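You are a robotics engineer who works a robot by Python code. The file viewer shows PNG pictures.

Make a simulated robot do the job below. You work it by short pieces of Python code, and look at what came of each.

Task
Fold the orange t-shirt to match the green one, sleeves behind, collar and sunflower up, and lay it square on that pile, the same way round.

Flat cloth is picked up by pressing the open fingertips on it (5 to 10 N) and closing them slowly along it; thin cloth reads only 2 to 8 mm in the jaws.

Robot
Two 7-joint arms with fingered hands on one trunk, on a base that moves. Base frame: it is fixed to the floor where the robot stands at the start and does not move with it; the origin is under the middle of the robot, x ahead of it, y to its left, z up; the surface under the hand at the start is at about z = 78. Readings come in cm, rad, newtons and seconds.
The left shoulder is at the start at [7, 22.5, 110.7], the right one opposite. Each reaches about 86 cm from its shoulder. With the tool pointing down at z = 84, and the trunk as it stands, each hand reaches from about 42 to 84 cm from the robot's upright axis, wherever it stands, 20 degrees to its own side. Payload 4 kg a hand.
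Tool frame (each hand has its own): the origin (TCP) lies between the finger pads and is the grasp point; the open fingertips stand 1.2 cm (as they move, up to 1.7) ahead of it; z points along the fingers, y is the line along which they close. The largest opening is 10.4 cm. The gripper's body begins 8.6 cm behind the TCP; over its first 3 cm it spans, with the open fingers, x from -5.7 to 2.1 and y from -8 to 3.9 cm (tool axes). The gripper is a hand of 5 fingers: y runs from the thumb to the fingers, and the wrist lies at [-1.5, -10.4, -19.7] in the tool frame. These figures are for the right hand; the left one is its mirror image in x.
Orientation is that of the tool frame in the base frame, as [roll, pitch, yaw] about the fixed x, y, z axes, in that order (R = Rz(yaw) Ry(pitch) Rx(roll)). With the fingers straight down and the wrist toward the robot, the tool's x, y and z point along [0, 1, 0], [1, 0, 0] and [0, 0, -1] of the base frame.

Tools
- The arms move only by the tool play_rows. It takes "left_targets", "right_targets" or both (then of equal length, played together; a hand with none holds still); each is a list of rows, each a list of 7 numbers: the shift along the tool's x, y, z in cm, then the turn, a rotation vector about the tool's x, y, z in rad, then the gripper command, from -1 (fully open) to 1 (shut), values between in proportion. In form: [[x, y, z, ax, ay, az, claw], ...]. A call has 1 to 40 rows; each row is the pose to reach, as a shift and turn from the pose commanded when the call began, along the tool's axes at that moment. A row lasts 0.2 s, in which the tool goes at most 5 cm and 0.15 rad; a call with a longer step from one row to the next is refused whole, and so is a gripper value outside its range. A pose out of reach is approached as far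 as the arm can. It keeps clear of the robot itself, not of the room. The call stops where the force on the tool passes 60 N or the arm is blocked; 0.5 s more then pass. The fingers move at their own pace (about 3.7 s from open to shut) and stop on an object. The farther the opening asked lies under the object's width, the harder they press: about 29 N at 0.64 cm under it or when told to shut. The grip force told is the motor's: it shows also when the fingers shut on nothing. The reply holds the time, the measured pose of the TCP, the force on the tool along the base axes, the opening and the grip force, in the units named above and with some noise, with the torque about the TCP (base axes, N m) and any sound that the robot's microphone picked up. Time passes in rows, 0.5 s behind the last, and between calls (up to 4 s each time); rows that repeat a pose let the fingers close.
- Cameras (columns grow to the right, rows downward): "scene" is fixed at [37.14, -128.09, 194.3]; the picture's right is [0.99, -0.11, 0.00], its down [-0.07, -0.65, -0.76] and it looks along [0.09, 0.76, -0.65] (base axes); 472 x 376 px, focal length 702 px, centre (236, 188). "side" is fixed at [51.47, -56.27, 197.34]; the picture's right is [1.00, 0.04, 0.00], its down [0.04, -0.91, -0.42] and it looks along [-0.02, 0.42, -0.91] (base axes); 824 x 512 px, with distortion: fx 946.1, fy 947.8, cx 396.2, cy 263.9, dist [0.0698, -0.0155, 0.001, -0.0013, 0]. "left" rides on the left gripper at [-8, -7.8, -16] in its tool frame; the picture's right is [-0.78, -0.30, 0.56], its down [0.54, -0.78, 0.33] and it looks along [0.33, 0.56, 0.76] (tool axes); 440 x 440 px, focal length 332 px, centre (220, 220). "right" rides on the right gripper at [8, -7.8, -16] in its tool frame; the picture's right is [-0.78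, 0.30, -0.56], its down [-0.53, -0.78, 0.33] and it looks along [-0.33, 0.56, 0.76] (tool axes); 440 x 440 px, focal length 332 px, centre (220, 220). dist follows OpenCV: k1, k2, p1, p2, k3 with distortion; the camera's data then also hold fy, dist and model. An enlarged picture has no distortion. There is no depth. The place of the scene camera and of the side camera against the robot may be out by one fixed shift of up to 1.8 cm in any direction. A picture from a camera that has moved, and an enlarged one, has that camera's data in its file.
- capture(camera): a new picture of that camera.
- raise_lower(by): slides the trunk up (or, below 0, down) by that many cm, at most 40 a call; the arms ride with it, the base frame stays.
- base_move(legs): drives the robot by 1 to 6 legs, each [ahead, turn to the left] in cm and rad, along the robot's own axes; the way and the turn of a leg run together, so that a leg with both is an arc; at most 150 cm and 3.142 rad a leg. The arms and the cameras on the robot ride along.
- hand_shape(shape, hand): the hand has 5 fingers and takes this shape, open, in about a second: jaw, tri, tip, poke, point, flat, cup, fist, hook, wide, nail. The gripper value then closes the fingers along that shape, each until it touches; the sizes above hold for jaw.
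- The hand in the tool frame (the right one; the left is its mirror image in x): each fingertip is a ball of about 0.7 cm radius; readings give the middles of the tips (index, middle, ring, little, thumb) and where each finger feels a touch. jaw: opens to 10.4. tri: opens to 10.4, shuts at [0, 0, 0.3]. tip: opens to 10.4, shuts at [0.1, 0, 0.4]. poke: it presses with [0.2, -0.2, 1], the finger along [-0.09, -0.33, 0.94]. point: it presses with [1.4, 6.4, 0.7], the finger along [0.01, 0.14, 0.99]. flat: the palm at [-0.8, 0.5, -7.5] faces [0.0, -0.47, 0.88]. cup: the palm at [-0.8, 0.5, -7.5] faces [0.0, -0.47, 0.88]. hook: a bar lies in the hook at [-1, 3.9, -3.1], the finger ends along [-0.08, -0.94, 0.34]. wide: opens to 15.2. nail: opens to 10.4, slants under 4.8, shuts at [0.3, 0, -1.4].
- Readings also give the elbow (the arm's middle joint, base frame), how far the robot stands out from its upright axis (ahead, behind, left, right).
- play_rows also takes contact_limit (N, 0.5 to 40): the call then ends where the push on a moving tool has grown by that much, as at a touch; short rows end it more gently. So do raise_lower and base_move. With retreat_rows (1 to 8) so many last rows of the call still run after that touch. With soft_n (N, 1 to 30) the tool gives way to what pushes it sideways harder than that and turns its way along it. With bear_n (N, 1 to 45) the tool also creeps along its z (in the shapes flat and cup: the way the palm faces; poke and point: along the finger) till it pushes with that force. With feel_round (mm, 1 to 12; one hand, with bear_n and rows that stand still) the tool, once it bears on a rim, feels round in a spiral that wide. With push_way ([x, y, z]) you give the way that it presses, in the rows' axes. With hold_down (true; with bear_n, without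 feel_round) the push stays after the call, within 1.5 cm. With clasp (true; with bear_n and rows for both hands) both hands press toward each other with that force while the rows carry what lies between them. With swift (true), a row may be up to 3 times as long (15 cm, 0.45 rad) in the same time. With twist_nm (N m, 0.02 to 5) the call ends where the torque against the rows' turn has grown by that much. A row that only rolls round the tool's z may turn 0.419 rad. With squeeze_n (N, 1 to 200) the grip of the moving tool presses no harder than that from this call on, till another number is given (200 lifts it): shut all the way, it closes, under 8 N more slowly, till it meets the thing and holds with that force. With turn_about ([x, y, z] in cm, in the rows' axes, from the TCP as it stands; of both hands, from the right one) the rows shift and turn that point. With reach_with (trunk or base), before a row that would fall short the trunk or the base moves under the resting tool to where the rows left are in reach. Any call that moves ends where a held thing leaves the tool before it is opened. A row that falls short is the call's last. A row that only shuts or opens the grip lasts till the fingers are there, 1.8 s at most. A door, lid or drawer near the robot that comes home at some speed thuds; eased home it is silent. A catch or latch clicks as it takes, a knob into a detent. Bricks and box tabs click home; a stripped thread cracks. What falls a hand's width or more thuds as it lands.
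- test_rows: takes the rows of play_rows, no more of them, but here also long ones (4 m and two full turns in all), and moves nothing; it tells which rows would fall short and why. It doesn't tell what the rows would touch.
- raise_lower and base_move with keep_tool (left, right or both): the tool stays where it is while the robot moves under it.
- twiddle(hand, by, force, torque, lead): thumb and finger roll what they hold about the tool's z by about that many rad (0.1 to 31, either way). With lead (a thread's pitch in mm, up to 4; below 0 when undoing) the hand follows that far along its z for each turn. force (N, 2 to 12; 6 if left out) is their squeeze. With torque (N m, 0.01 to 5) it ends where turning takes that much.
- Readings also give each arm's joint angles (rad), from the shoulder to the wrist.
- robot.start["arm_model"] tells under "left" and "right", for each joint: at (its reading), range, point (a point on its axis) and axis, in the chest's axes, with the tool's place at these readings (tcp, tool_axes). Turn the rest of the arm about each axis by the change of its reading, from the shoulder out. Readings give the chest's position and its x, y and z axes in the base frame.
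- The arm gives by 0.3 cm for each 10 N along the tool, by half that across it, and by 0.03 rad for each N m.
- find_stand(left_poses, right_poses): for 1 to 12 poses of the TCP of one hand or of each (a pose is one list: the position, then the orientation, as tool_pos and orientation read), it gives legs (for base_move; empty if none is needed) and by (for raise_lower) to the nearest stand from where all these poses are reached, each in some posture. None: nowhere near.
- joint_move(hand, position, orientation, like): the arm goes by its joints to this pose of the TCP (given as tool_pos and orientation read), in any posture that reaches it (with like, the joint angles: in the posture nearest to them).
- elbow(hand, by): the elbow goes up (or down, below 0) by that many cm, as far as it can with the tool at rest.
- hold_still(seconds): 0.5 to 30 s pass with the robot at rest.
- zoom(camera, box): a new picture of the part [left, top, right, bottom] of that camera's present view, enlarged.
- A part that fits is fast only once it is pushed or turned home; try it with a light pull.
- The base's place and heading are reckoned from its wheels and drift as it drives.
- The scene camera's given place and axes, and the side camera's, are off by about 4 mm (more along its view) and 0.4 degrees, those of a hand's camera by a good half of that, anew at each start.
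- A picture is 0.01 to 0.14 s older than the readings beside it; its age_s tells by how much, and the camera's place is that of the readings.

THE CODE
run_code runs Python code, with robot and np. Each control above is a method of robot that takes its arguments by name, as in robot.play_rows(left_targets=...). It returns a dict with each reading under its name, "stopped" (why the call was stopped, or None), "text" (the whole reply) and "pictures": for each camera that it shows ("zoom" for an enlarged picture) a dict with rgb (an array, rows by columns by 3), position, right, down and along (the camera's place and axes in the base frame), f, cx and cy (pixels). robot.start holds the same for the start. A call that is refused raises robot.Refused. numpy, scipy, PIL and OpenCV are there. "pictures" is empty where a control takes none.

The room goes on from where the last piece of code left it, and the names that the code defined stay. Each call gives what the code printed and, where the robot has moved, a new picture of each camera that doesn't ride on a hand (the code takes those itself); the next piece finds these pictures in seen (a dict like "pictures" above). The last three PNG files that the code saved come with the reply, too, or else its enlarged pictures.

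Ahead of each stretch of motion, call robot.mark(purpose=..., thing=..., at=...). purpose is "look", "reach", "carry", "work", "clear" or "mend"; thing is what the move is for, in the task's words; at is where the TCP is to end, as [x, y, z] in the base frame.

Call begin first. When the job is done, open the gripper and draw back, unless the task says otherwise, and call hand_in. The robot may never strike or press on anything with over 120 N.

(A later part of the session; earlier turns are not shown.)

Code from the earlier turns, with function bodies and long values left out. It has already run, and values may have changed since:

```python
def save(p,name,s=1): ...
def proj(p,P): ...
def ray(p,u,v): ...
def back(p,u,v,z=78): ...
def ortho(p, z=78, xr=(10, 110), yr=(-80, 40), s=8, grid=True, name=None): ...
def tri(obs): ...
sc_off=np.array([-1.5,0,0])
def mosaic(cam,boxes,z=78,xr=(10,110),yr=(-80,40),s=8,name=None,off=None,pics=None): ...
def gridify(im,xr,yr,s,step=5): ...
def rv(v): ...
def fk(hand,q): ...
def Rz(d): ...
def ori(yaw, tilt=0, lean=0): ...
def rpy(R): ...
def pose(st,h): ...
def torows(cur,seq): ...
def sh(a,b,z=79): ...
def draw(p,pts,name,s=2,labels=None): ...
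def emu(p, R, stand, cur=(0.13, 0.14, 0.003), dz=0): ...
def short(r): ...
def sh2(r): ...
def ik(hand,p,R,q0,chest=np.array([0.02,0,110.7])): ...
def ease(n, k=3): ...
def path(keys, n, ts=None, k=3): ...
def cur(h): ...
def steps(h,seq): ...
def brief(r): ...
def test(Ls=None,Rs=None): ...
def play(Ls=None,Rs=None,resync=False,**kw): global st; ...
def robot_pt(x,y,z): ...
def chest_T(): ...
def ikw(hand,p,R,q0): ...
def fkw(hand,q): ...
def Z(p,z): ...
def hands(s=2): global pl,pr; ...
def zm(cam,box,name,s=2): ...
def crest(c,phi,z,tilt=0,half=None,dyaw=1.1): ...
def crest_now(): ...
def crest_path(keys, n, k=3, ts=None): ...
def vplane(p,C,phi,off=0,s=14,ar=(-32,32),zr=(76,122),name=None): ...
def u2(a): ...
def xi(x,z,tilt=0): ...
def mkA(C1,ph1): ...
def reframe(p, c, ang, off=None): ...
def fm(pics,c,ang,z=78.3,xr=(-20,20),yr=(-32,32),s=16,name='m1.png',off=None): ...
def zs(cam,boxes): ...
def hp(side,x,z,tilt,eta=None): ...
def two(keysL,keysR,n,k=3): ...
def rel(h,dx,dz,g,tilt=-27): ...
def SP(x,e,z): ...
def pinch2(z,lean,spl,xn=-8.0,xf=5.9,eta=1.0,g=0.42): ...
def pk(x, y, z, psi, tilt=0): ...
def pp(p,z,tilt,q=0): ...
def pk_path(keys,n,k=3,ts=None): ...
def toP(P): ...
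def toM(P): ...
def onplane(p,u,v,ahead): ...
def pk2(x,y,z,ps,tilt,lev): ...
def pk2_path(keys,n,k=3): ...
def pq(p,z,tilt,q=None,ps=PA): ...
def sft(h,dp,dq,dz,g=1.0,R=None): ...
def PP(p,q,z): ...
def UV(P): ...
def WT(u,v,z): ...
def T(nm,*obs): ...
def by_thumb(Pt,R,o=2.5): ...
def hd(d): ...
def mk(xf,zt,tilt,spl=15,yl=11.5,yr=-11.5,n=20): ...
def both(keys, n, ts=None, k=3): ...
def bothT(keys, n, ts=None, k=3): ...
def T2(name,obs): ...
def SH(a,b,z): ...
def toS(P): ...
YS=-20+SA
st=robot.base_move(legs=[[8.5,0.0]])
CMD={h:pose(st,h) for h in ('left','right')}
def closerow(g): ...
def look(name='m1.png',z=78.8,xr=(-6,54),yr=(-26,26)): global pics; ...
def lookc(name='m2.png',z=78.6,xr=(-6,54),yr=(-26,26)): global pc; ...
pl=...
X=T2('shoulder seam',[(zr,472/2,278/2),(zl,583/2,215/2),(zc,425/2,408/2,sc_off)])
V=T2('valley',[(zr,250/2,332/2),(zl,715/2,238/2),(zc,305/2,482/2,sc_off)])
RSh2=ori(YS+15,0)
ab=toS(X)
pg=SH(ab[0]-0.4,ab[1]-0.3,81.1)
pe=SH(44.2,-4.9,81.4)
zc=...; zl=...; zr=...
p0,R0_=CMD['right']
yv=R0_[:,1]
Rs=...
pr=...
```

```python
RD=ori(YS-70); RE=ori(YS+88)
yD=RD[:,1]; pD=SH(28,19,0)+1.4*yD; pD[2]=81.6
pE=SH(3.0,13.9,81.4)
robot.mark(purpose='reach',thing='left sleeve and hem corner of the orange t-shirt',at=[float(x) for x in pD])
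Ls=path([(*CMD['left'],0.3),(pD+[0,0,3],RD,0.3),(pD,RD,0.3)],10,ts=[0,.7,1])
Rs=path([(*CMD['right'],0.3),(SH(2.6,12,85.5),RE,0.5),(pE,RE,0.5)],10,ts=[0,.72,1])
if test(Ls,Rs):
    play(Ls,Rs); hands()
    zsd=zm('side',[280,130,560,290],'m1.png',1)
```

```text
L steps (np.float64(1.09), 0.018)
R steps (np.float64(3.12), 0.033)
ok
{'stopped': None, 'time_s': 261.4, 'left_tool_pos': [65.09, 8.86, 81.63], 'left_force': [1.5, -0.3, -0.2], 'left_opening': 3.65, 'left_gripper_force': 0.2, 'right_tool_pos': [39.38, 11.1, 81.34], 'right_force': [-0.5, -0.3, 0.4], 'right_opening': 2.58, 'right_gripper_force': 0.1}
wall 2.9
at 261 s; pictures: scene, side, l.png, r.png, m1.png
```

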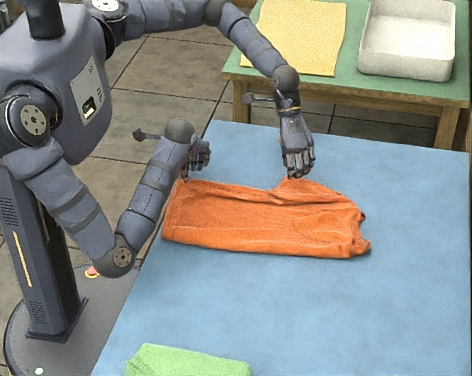

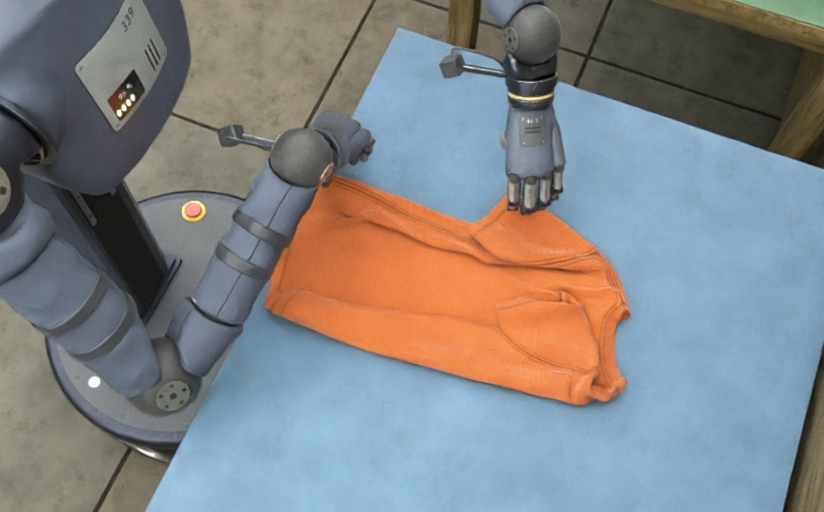

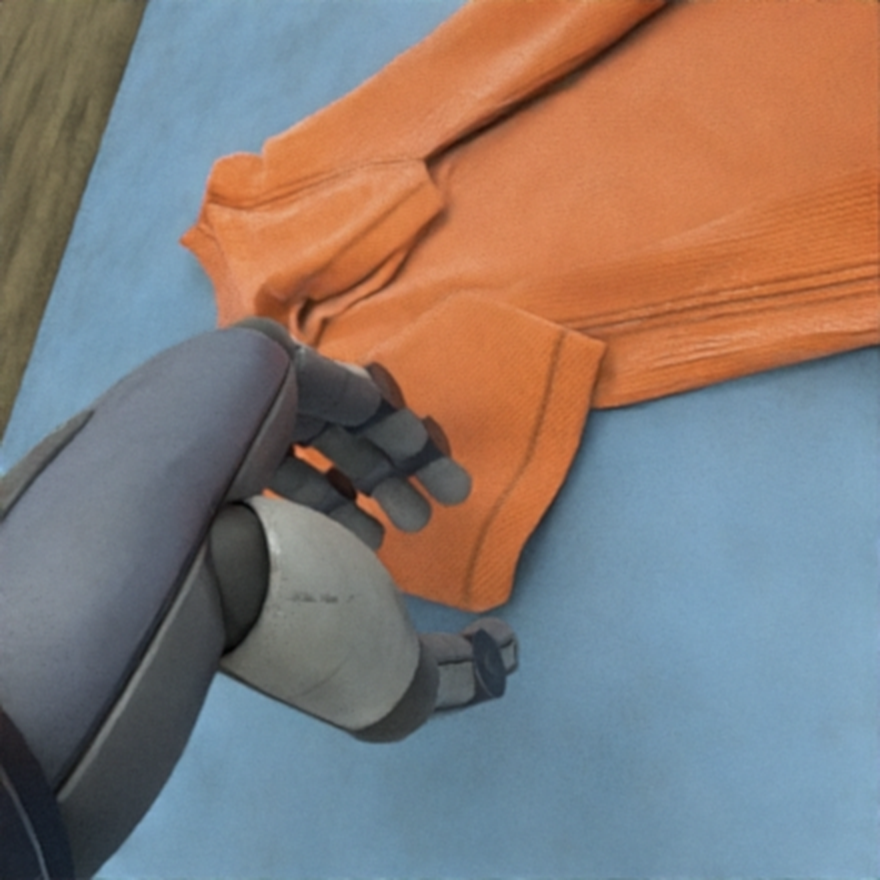

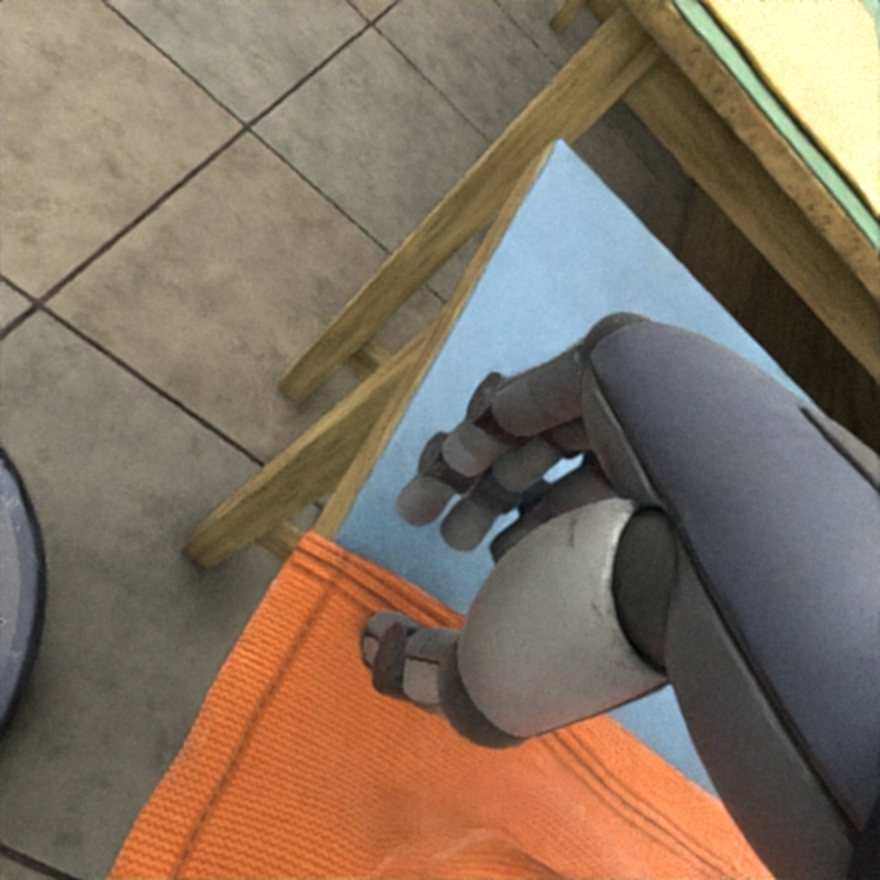

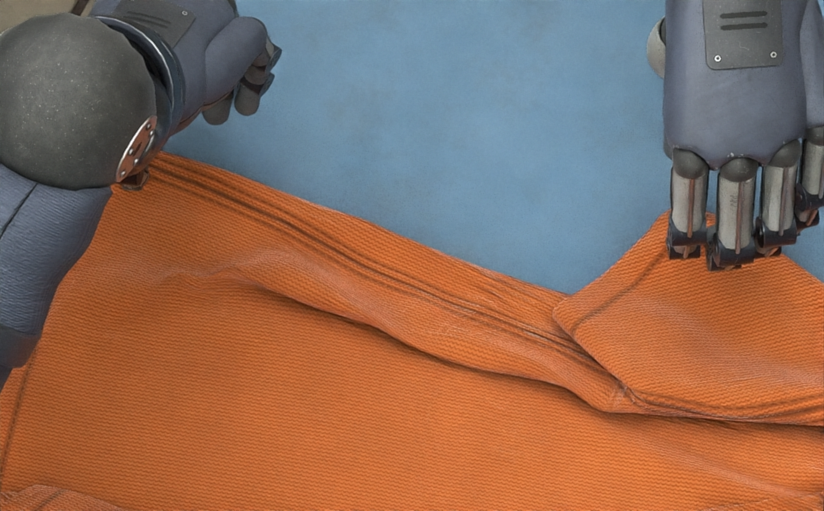

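```python
print(st['right_elbow'],UV(st['right_elbow']),st['right_joint angles'])
for u,v in ((478,612),(508,602),(400,592),(530,540),(580,440)): print('L',toS(back(pl,u/2,v/2,78.4)))
for u,v in ((308,532),(462,617),(720,800)): print('R',toS(back(pr,u/2,v/2,78.7)))
for u,v in ((333,541),(400,425)): print('edge',toS(back(pr,u/2,v/2,78.0)))
for h in ('left','right'):
    p,R=pose(st,h); print(h,[ (toS(p+R@np.array(t)).tolist(),round(float((p+R@np.array(t))[2]),2)) for t in st[h+'_fingertips']])
```

```text
[22.1, -22.2, 87.3] [ 28.4 -13.3] [0.553, 0.164, -1.084, 2.04, 0.834, -1.459, -0.265]
L [29.6 18.5]
L [28.4 18.3]
L [32.8 17.5]
L [27.5 16.4]
L [25.4 13.4]
R [ 0.1 14.3]
R [ 6.2 14.2]
R [20.  12.5]
edge [ 1.2 14.7]
edge [ 2. 20.]
left [([28.7, 15.1], 81.26), ([30.4, 15.6], 81.26), ([31.9, 16.2], 81.66), ([33.6, 16.6], 82.78), ([27.6, 20.0], 81.26)]
right [([2.5, 16.1], 80.98), ([4.1, 16.0], 80.92), ([5.8, 16.1], 81.33), ([7.3, 16.2], 82.48), ([2.9, 12.0], 81.0)]
at 261 s; pictures: none, as the robot has not moved
```

```python
robot.mark(purpose='reach',thing='left sleeve and hem corner of the orange t-shirt',at=[float(x) for x in SH(3.0,11.9,79.3)])
st=robot.elbow(hand='right',by=9); print(st['right_elbow'],st['right_joint angles'],st['stopped'],st['right_tool_pos'])
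CMD['right']=(CMD['right'][0],CMD['right'][1])
pD2=pD+SH(0.6,-0.2,0)-SH(0,0,0); pD2[2]=80.0
pE2=SH(3.1,13.35,80.0)
Ls=path([(*CMD['left'],0.3),(pD2,RD,0.3)],3,k=1); Rs=path([(*CMD['right'],0.5),(pE2,RE,0.5)],3,k=1)
Ls+=[Ls[-1]]*7; Rs+=[Rs[-1]]*7
if test(Ls,Rs):
    play(Ls,Rs,resync=True,bear_n=6); print(st['right_elbow'])
    hands()
```

```text
[28.4, -28.5, 95.9] [0.939, 0.284, -1.442, 2.042, 0.995, -1.129, 0.0] None [39.39, 11.07, 81.41]
L steps (np.float64(0.86), 0.0)
R steps (np.float64(0.75), 0.0)
ok
{'stopped': None, 'time_s': 264.8, 'left_tool_pos': [65.64, 8.45, 79.36], 'left_force': [0.7, 0.8, 6.3], 'left_opening': 3.57, 'left_gripper_force': 0.0, 'right_tool_pos': [39.37, 10.49, 79.31], 'right_force': [-0.2, 1.1, 5.9], 'right_opening': 2.66, 'right_gripper_force': 0.0}
wall 29.9
[27.4, -28.9, 95.1]
at 265 s; pictures: scene, side, l.png, r.png
```

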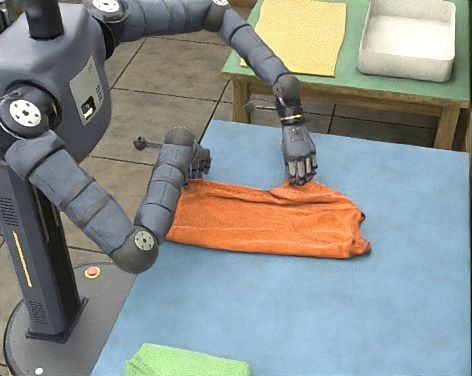

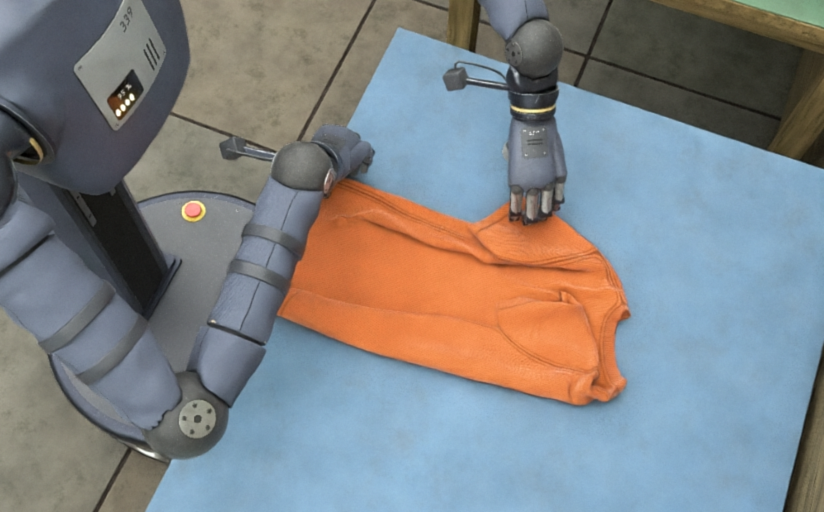

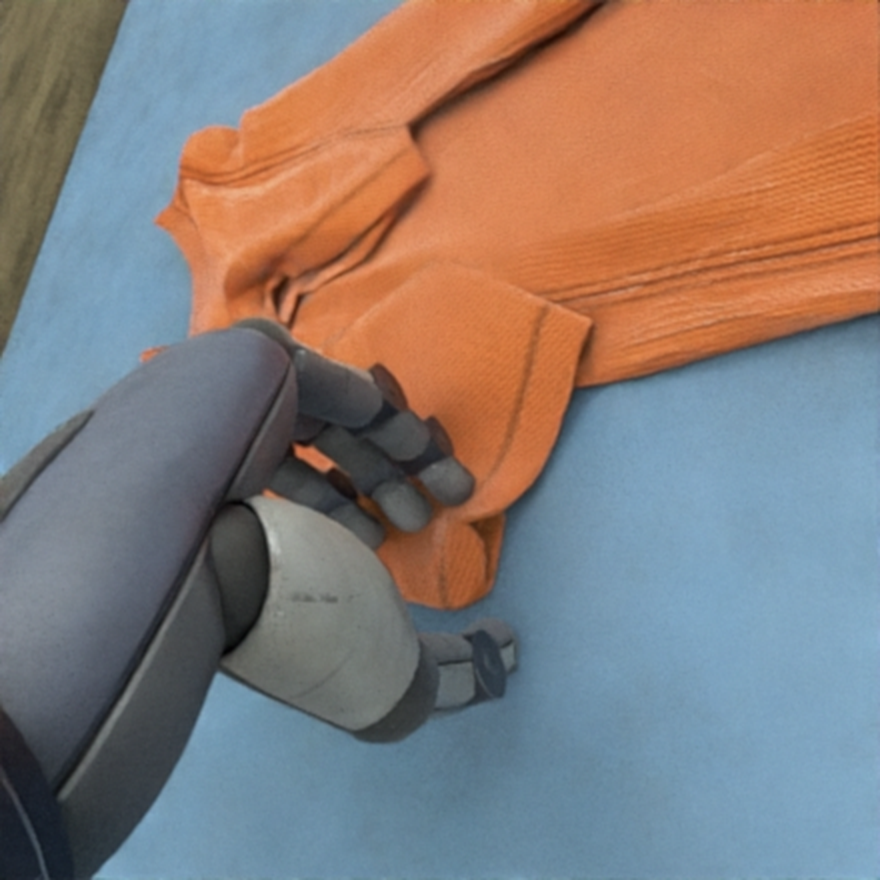

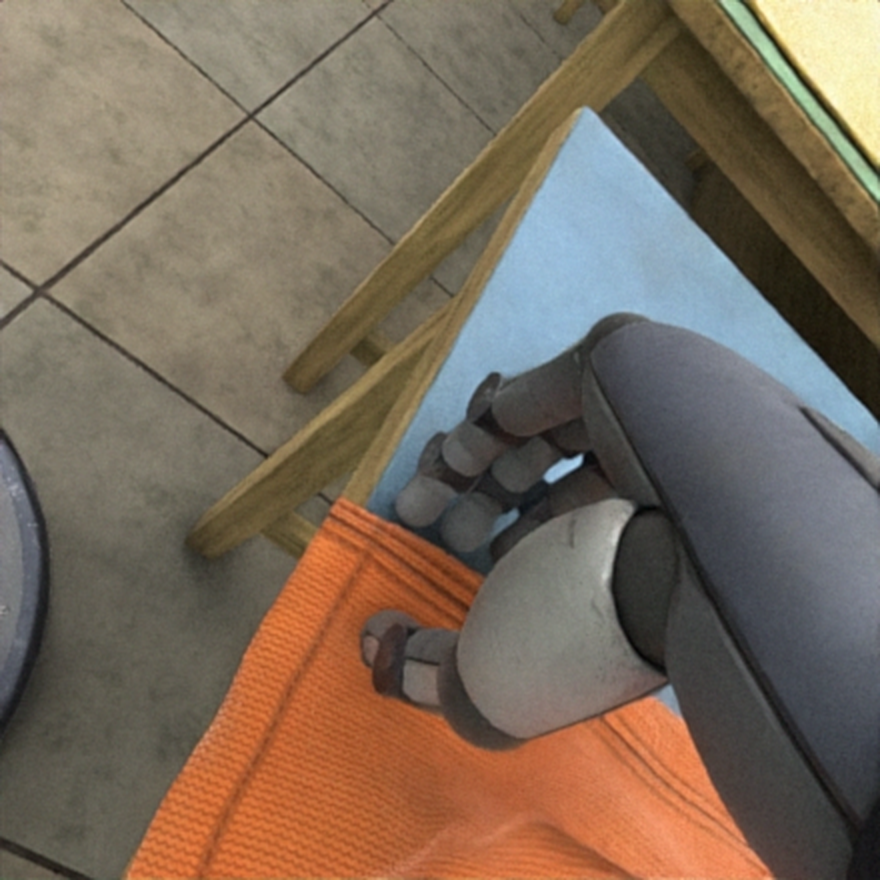

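```python
pl0,Rl0=CMD['left']; pr0,Rr0=CMD['right']
def flat(v): v=np.array([v[0],v[1],0.]); return v/np.linalg.norm(v)
f=np.r_[np.linspace(0,1,10)[1:],1,1]
Ls=[(pl0+flat(Rl0[:,1])*1.0*x,Rl0,0.3+0.7*x) for x in f]
Rs=[(pr0-flat(Rr0[:,1])*0.9*x,Rr0,0.5+0.5*x) for x in f]
play(Ls,Rs,bear_n=6)
print(st['left_fingertips'],st['right_fingertips'])
robot.mark(purpose='work',thing='left side of the orange t-shirt',at=[float(x) for x in SH(31.5,15.5,85)])
Ls=path([(*CMD['left'],1),(CMD['left'][0]+[0,0,2.5],Rl0,1),(SH(31.5,15.5,85),Rl0,1)],7,k=1)
Rs=path([(*CMD['right'],1),(CMD['right'][0]+[0,0,1.4],Rr0,1),(SH(3.0,12.3,82),Rr0,1)],7,k=1)
if test(Ls,Rs):
    play(Ls,Rs,resync=True); print(st['left_fingertips'],st['right_fingertips'])
    zl=zm('left',[130,140,370,380],'l.png',2); zr=zm('right',[80,170,300,390],'r.png',2)
```

```text
{'stopped': None, 'time_s': 272.0, 'left_tool_pos': [65.7, 7.45, 79.3], 'left_force': [2.8, 0.8, 5.8], 'left_opening': 0.76, 'left_gripper_force': 28.8, 'right_tool_pos': [38.96, 9.71, 79.21], 'right_force': [-1.9, 2.0, 7.2], 'right_opening': 0.84, 'right_gripper_force': 28.7}
wall 132.7
[[-0.4, 1.29, 0.37], [1.22, 0.98, 0.34], [2.8, 0.68, -0.03], [4.28, 0.86, -1.17], [0.04, -0.04, -0.12]] [[0.5, 1.53, 0.46], [-1.1, 1.01, 0.2], [-2.9, 0.75, -0.04], [-4.41, 1.05, -1.14], [0.21, 0.29, -0.21]]
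L steps (np.float64(1.18), 0.0)
R steps (np.float64(0.46), 0.0)
ok
{'stopped': None, 'time_s': 274.2, 'left_tool_pos': [67.5, 6.1, 84.65], 'left_force': [-0.6, 0.1, -1.1], 'left_opening': 0.76, 'left_gripper_force': 28.8, 'right_tool_pos': [39.03, 9.38, 81.51], 'right_force': [0.6, 0.7, 0.0], 'right_opening': 0.38, 'right_gripper_force': 29.4}
wall 39.8
[[-0.4, 1.29, 0.37], [1.22, 0.98, 0.34], [2.8, 0.68, -0.03], [4.33, 0.82, -1.16], [0.04, -0.04, -0.12]] [[0.97, 1.4, 0.54], [-1.09, 0.91, 0.24], [-2.8, 0.61, 0.01], [-4.21, 0.74, -1.24], [0.17, 0.91, -0.38]]
at 275 s; pictures: scene, side, l.png, r.png
```

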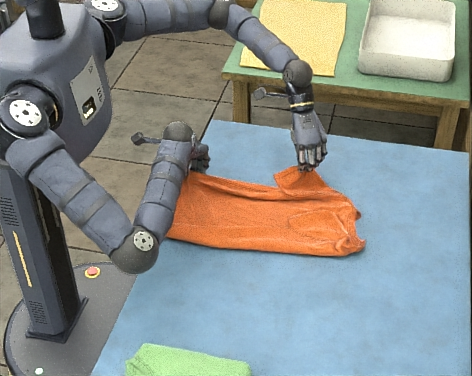

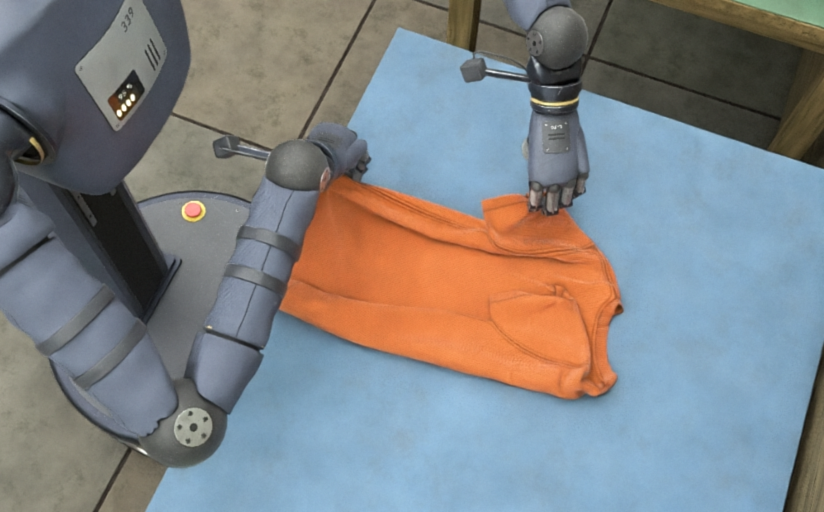

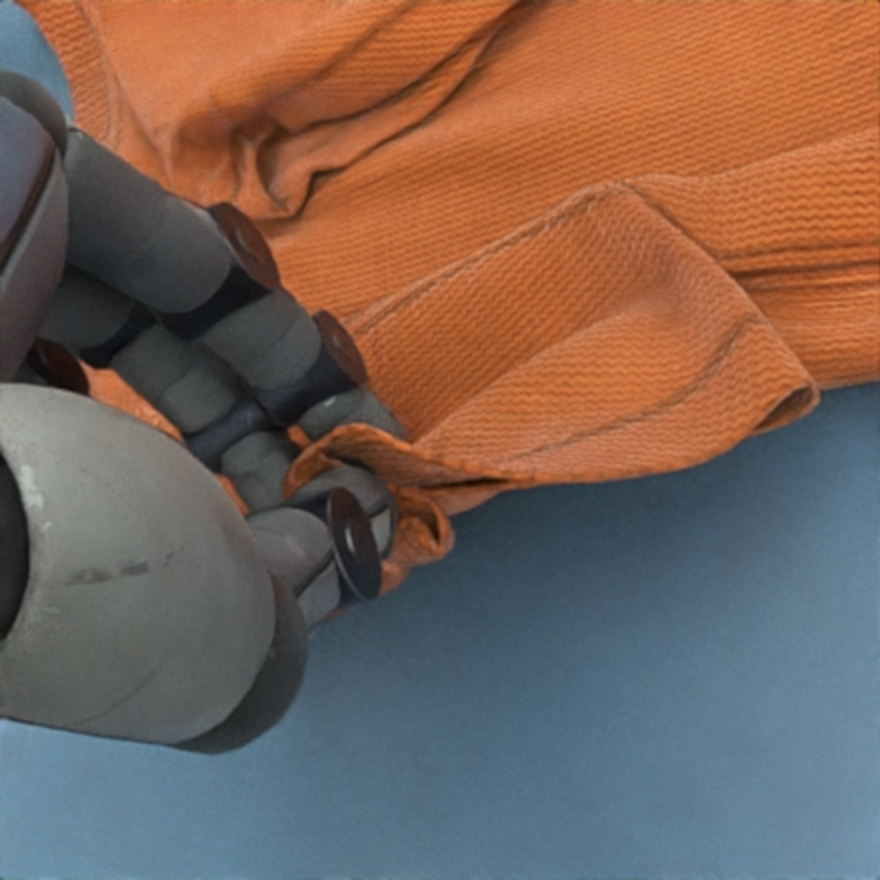

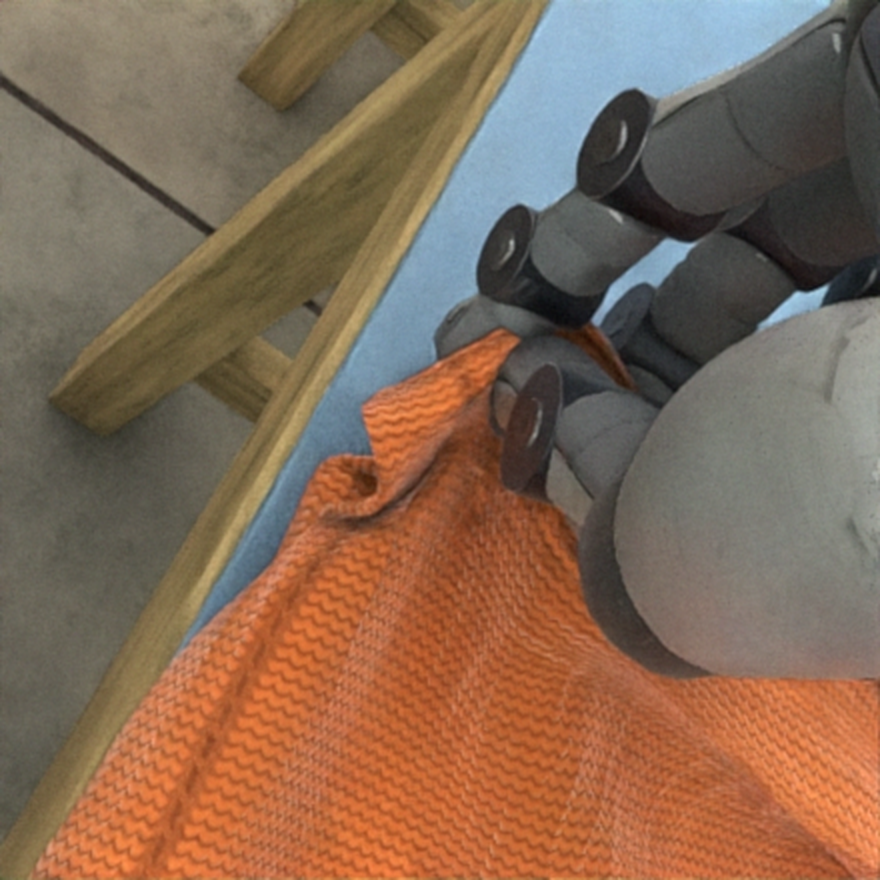

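```python
look(); lookc()
```

```text
at 275 s; pictures: m1.png, m2.png
```

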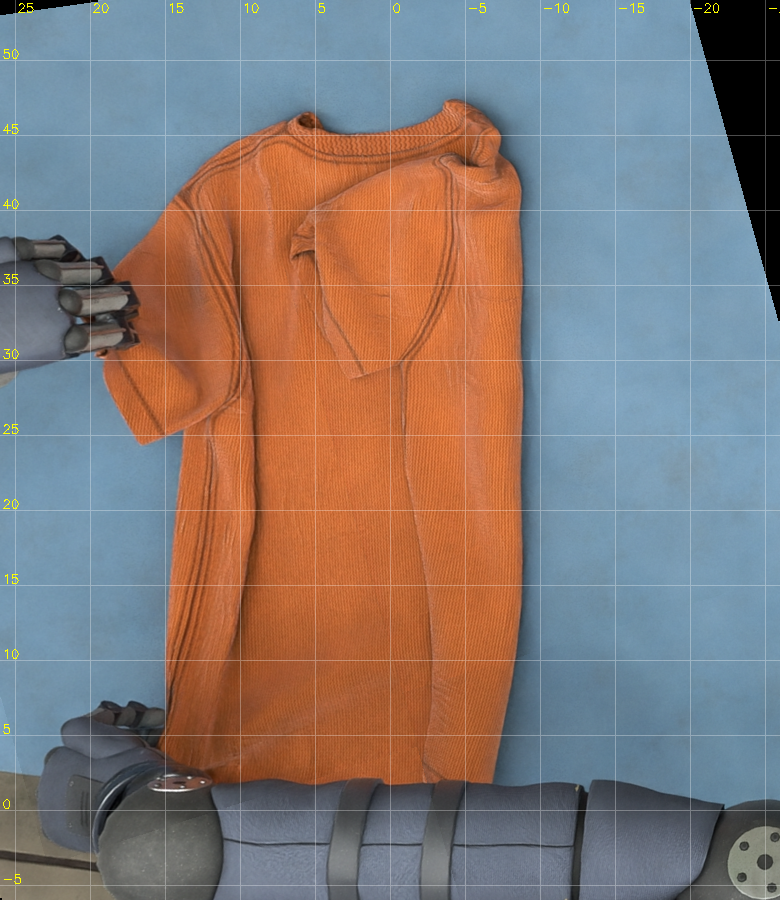

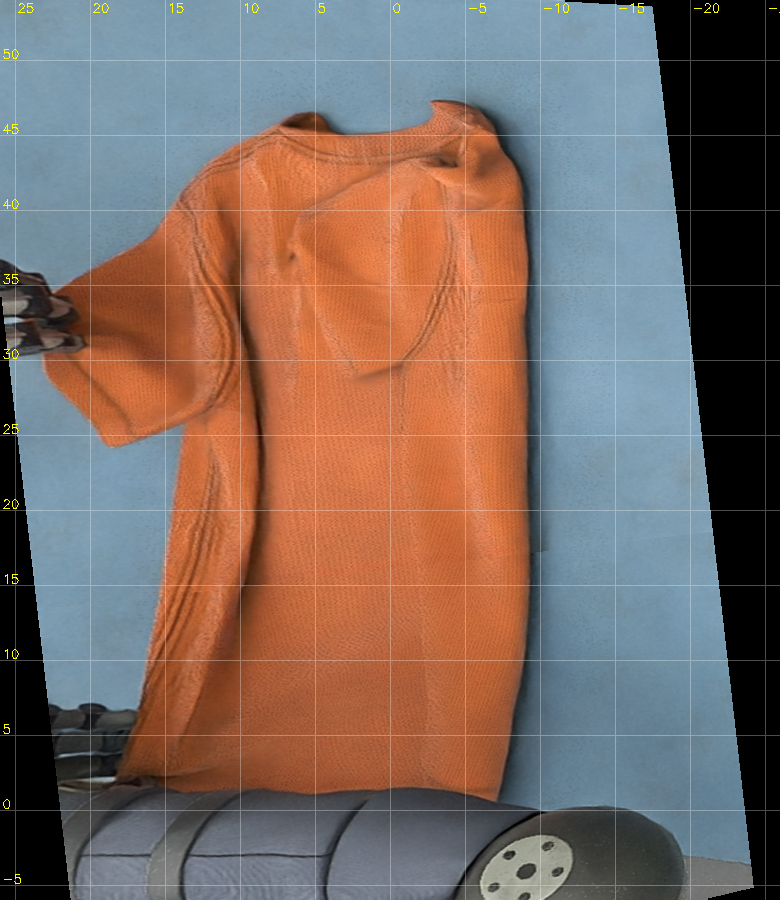

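```python
pl0,Rl0=CMD['left']; pr0,Rr0=CMD['right']
robot.mark(purpose='work',thing='left side of the orange t-shirt',at=[float(x) for x in SH(35.2,-1.3,86.5)])
ts=[0,.36,.7,1]
Ls=path([(pl0,Rl0,1),(SH(33.8,12,93.0),ori(YS-68,-3),1),(SH(35,4,92),ori(YS-66,-10),1),(SH(35.2,-1.3,86.5),ori(YS-66,-15),1)],18,ts=ts,k=2)
Rs=path([(pr0,Rr0,1),(SH(2.9,11.6,82.8),ori(YS+88,6),1),(SH(2.8,10,83),ori(YS+88,16),1),(SH(2.8,9,82.4),ori(YS+88,24),1)],18,ts=ts,k=2)
if test(Ls,Rs):
    play(Ls,Rs,resync=True); print(st['left_fingertips'],st['right_fingertips'],st['right_elbow'])
    look(); hands()
```

```text
L steps (np.float64(2.14), 0.023)
R steps (np.float64(0.34), 0.032)
ok
{'stopped': None, 'time_s': 279.0, 'left_tool_pos': [67.43, -11.17, 86.49], 'left_force': [-0.1, 0.2, 0.1], 'left_opening': 0.76, 'left_gripper_force': 28.8, 'right_tool_pos': [38.16, 6.19, 82.38], 'right_force': [1.2, -0.3, 1.2], 'right_opening': 0.34, 'right_gripper_force': 29.1}
wall 90.1
[[-0.4, 1.29, 0.37], [1.22, 0.98, 0.34], [2.8, 0.68, -0.03], [4.33, 0.82, -1.16], [0.04, -0.04, -0.12]] [[0.97, 1.4, 0.54], [-1.23, 0.8, 0.36], [-2.8, 0.61, 0.01], [-4.21, 0.74, -1.24], [0.25, 0.78, -0.39]] [17.7, -36.8, 95.3]
at 281 s; pictures: scene, side, m1.png, l.png, r.png
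```

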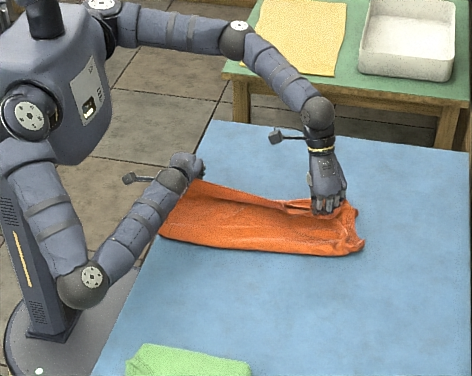

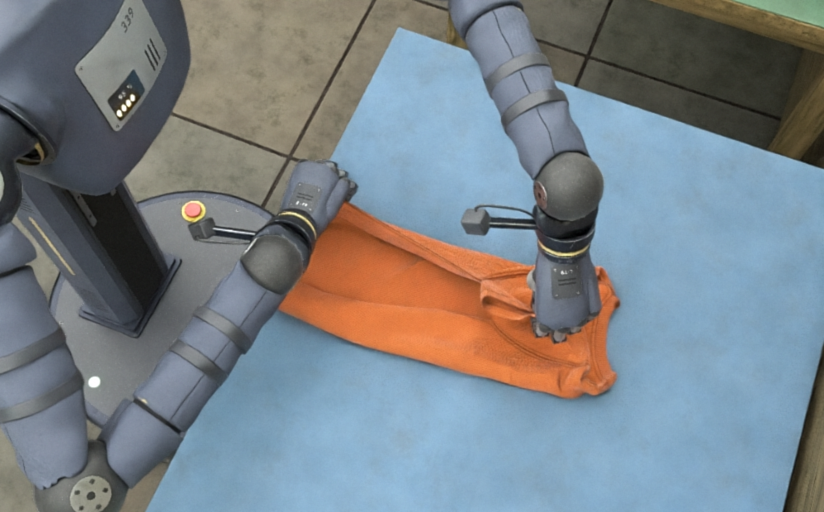

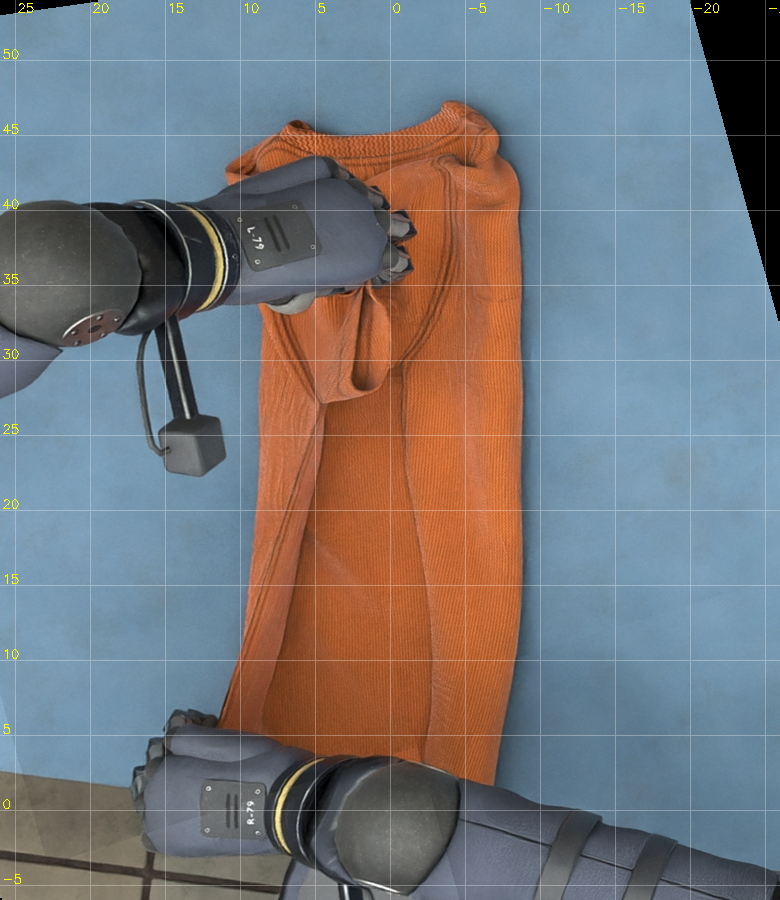

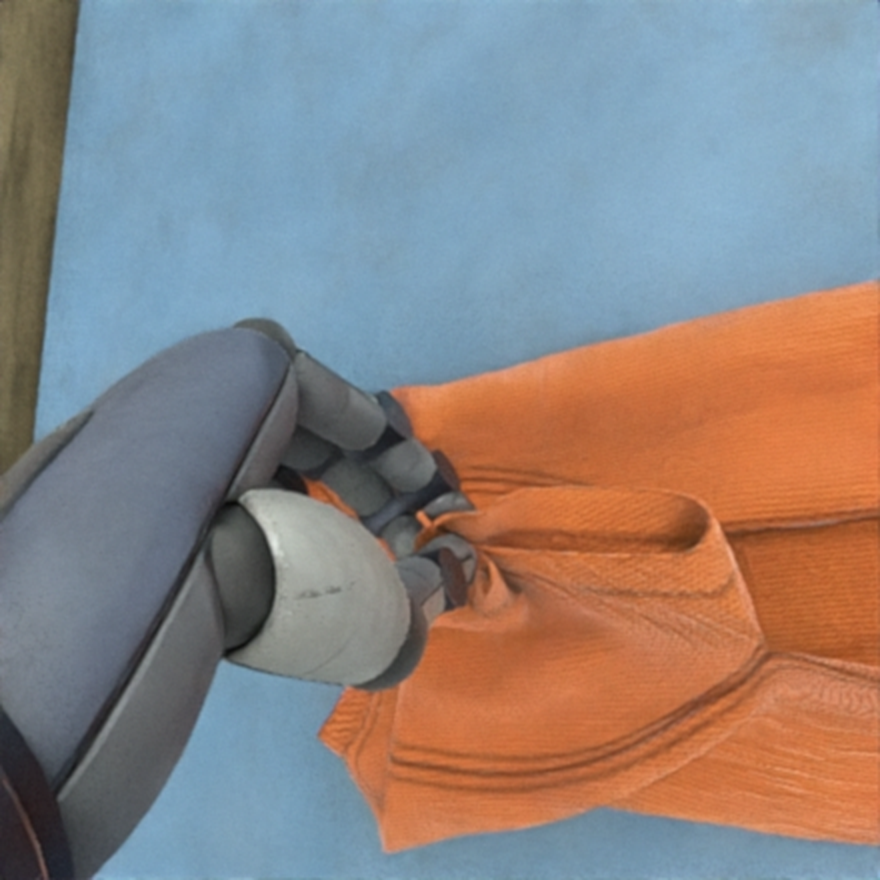

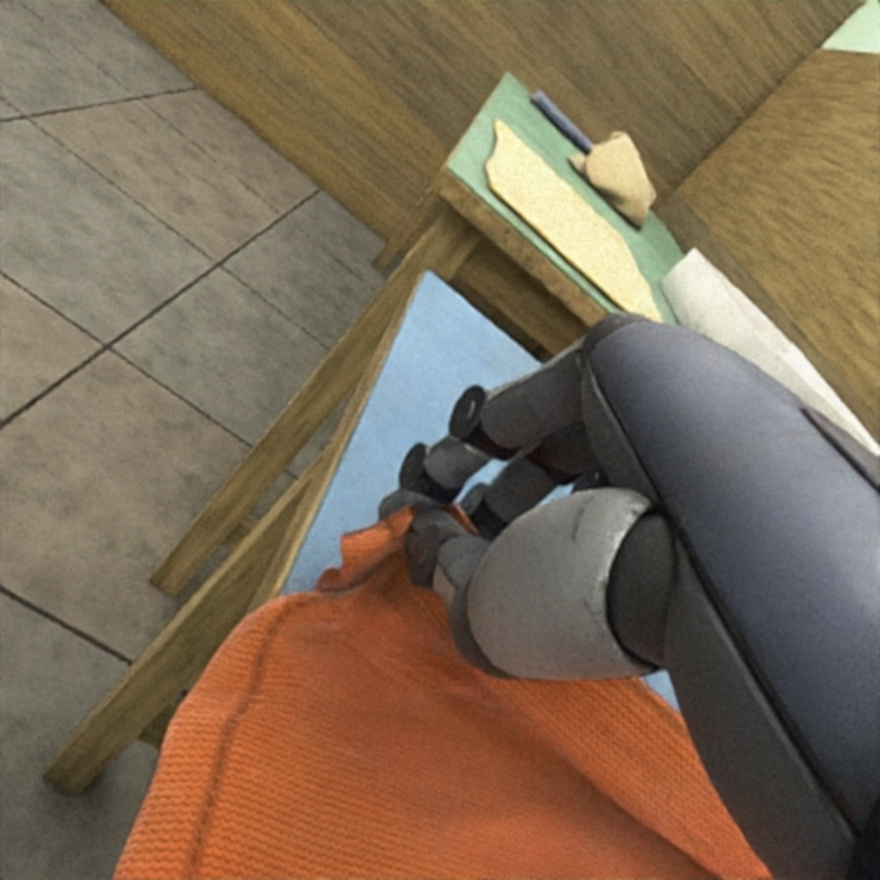

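```python
zsd=zm('side',[330,190,570,340],'m1.png',1); zc=zm('scene',[180,165,330,255],'s.png',2); zl=zm('left',[220,220,440,440],'l.png',2)
```

```text
at 285 s; pictures: m1.png, s.png, l.png
```

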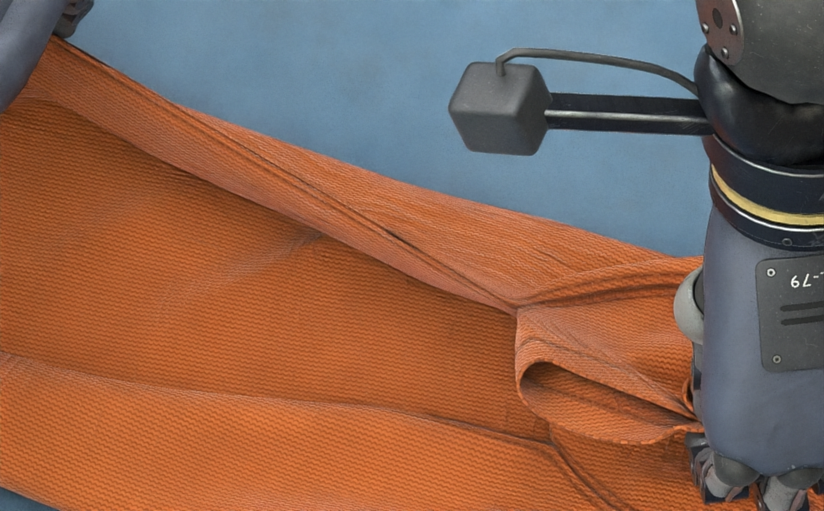

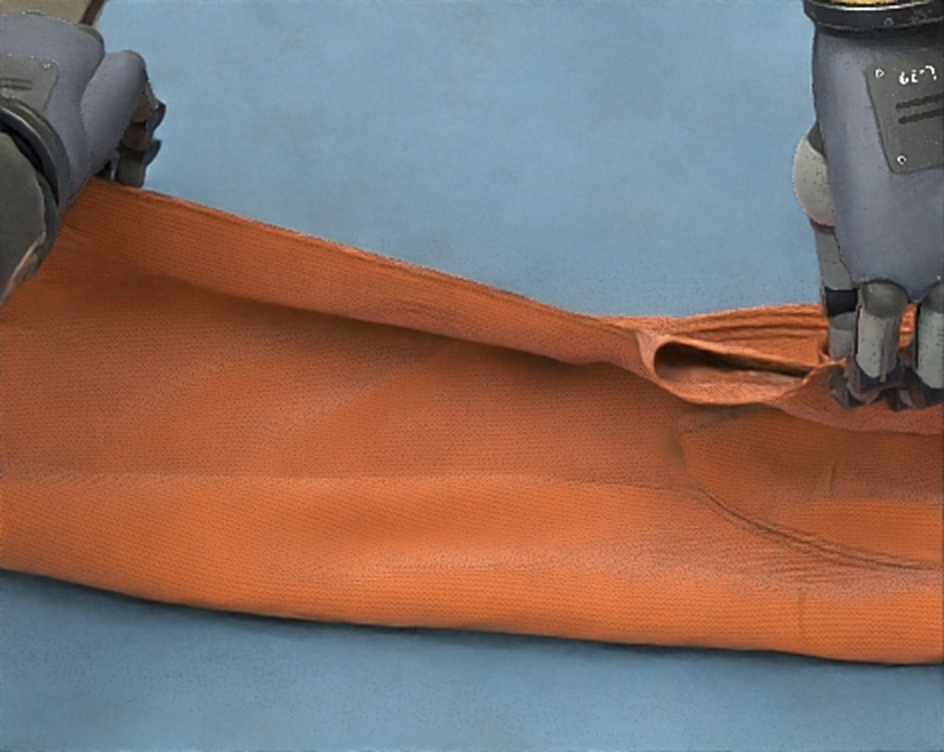

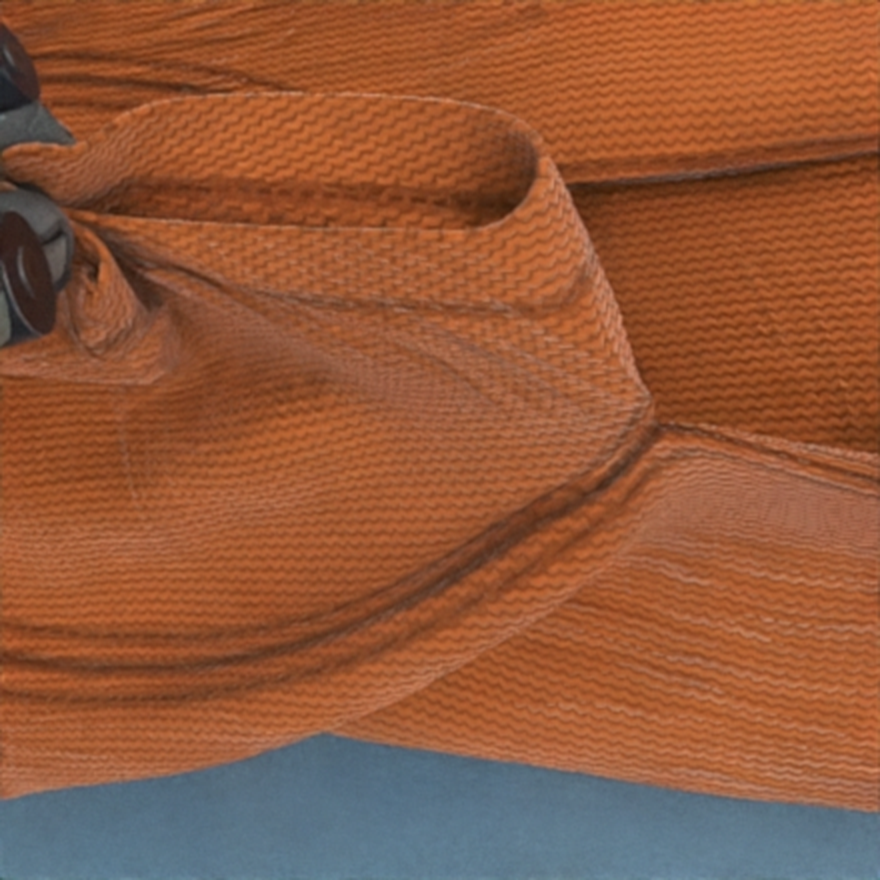

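```python
X=T2('armpit',[(zsd,516,306),(zl,655/2,424/2)]); print(toS(X))
X=T2('right armpit',[(zsd,551,444),(zc,688/2,487/2,sc_off)]); print(toS(X))
print('cam L',toS(zl['position']),zl['position'][2],'side',toS(zsd['position']))
for z in (78.5,79.5,80.5,82):
    print(z,'L sil',[toS(back(zl,u/2,v/2,z)).tolist() for u,v in ((330,733),(600,778),(878,810))],'side sil',[toS(back(zsd,u,v,z)).tolist() for u,v in ((670,256),(520,214),(350,165),(200,112))])
```

```text
armpit [60.17 -6.92 86.55] [0.07 0.07] [58.9 14.1]
[27.3  1.2]
right armpit [62.   -9.22 78.56] [0.14 0.14] [61.4 12.5]
[29.6 -0.7]
cam L [26.4 -1.5] 103.93 side [ 29.9 -48.9]
78.5 L sil [[33.8, 7.8], [29.4, 8.0], [25.5, 8.1]] side sil [[32.5, 8.6], [26.2, 8.8], [19.0, 9.1], [12.4, 9.8]]
79.5 L sil [[33.5, 7.4], [29.3, 7.7], [25.5, 7.7]] side sil [[32.5, 8.1], [26.2, 8.3], [19.1, 8.6], [12.5, 9.3]]
80.5 L sil [[33.3, 7.0], [29.1, 7.3], [25.6, 7.3]] side sil [[32.4, 7.6], [26.3, 7.8], [19.1, 8.1], [12.7, 8.8]]
82 L sil [[32.8, 6.5], [29.0, 6.7], [25.6, 6.8]] side sil [[32.4, 6.9], [26.3, 7.1], [19.3, 7.4], [12.9, 8.1]]
at 285 s; pictures: none, as the robot has not moved
```

```python
pl0,Rl0=CMD['left']; pr0,Rr0=CMD['right']
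robot.mark(purpose='work',thing='left side of the orange t-shirt',at=[float(x) for x in SH(33.6,3.8,85.8)])
Ls=path([(pl0,Rl0,1),(SH(34.0,2.5,87.2),Rl0,1),(SH(33.6,3.8,85.8),Rl0,1)],7,k=1)
Rs=path([(pr0,Rr0,1),(SH(2.8,9.8,82.2),Rr0,1),(SH(2.8,9.9,81.6),Rr0,1)],7,k=1)
if test(Ls,Rs):
    play(Ls,Rs,resync=True); print(st['left_fingertips'],st['right_fingertips'],st['right_elbow'])
    look(); hands()
```

```text
L steps (np.float64(1.13), 0.0)
R steps (np.float64(0.3), 0.0)
ok
{'stopped': None, 'time_s': 287.4, 'left_tool_pos': [66.98, -5.73, 85.77], 'left_force': [0.0, -0.9, 0.1], 'left_opening': 0.76, 'left_gripper_force': 28.8, 'right_tool_pos': [38.28, 7.08, 81.62], 'right_force': [0.4, 0.2, 0.9], 'right_opening': 0.34, 'right_gripper_force': 28.9}
wall 27.6
[[-0.4, 1.29, 0.37], [1.22, 0.98, 0.34], [2.8, 0.68, -0.03], [4.33, 0.82, -1.16], [0.04, -0.04, -0.12]] [[0.97, 1.4, 0.54], [-1.23, 0.8, 0.36], [-2.8, 0.61, 0.01], [-4.21, 0.74, -1.24], [0.25, 0.78, -0.39]] [18.1, -36.1, 94.6]
at 289 s; pictures: scene, side, m1.png, l.png, r.png
```

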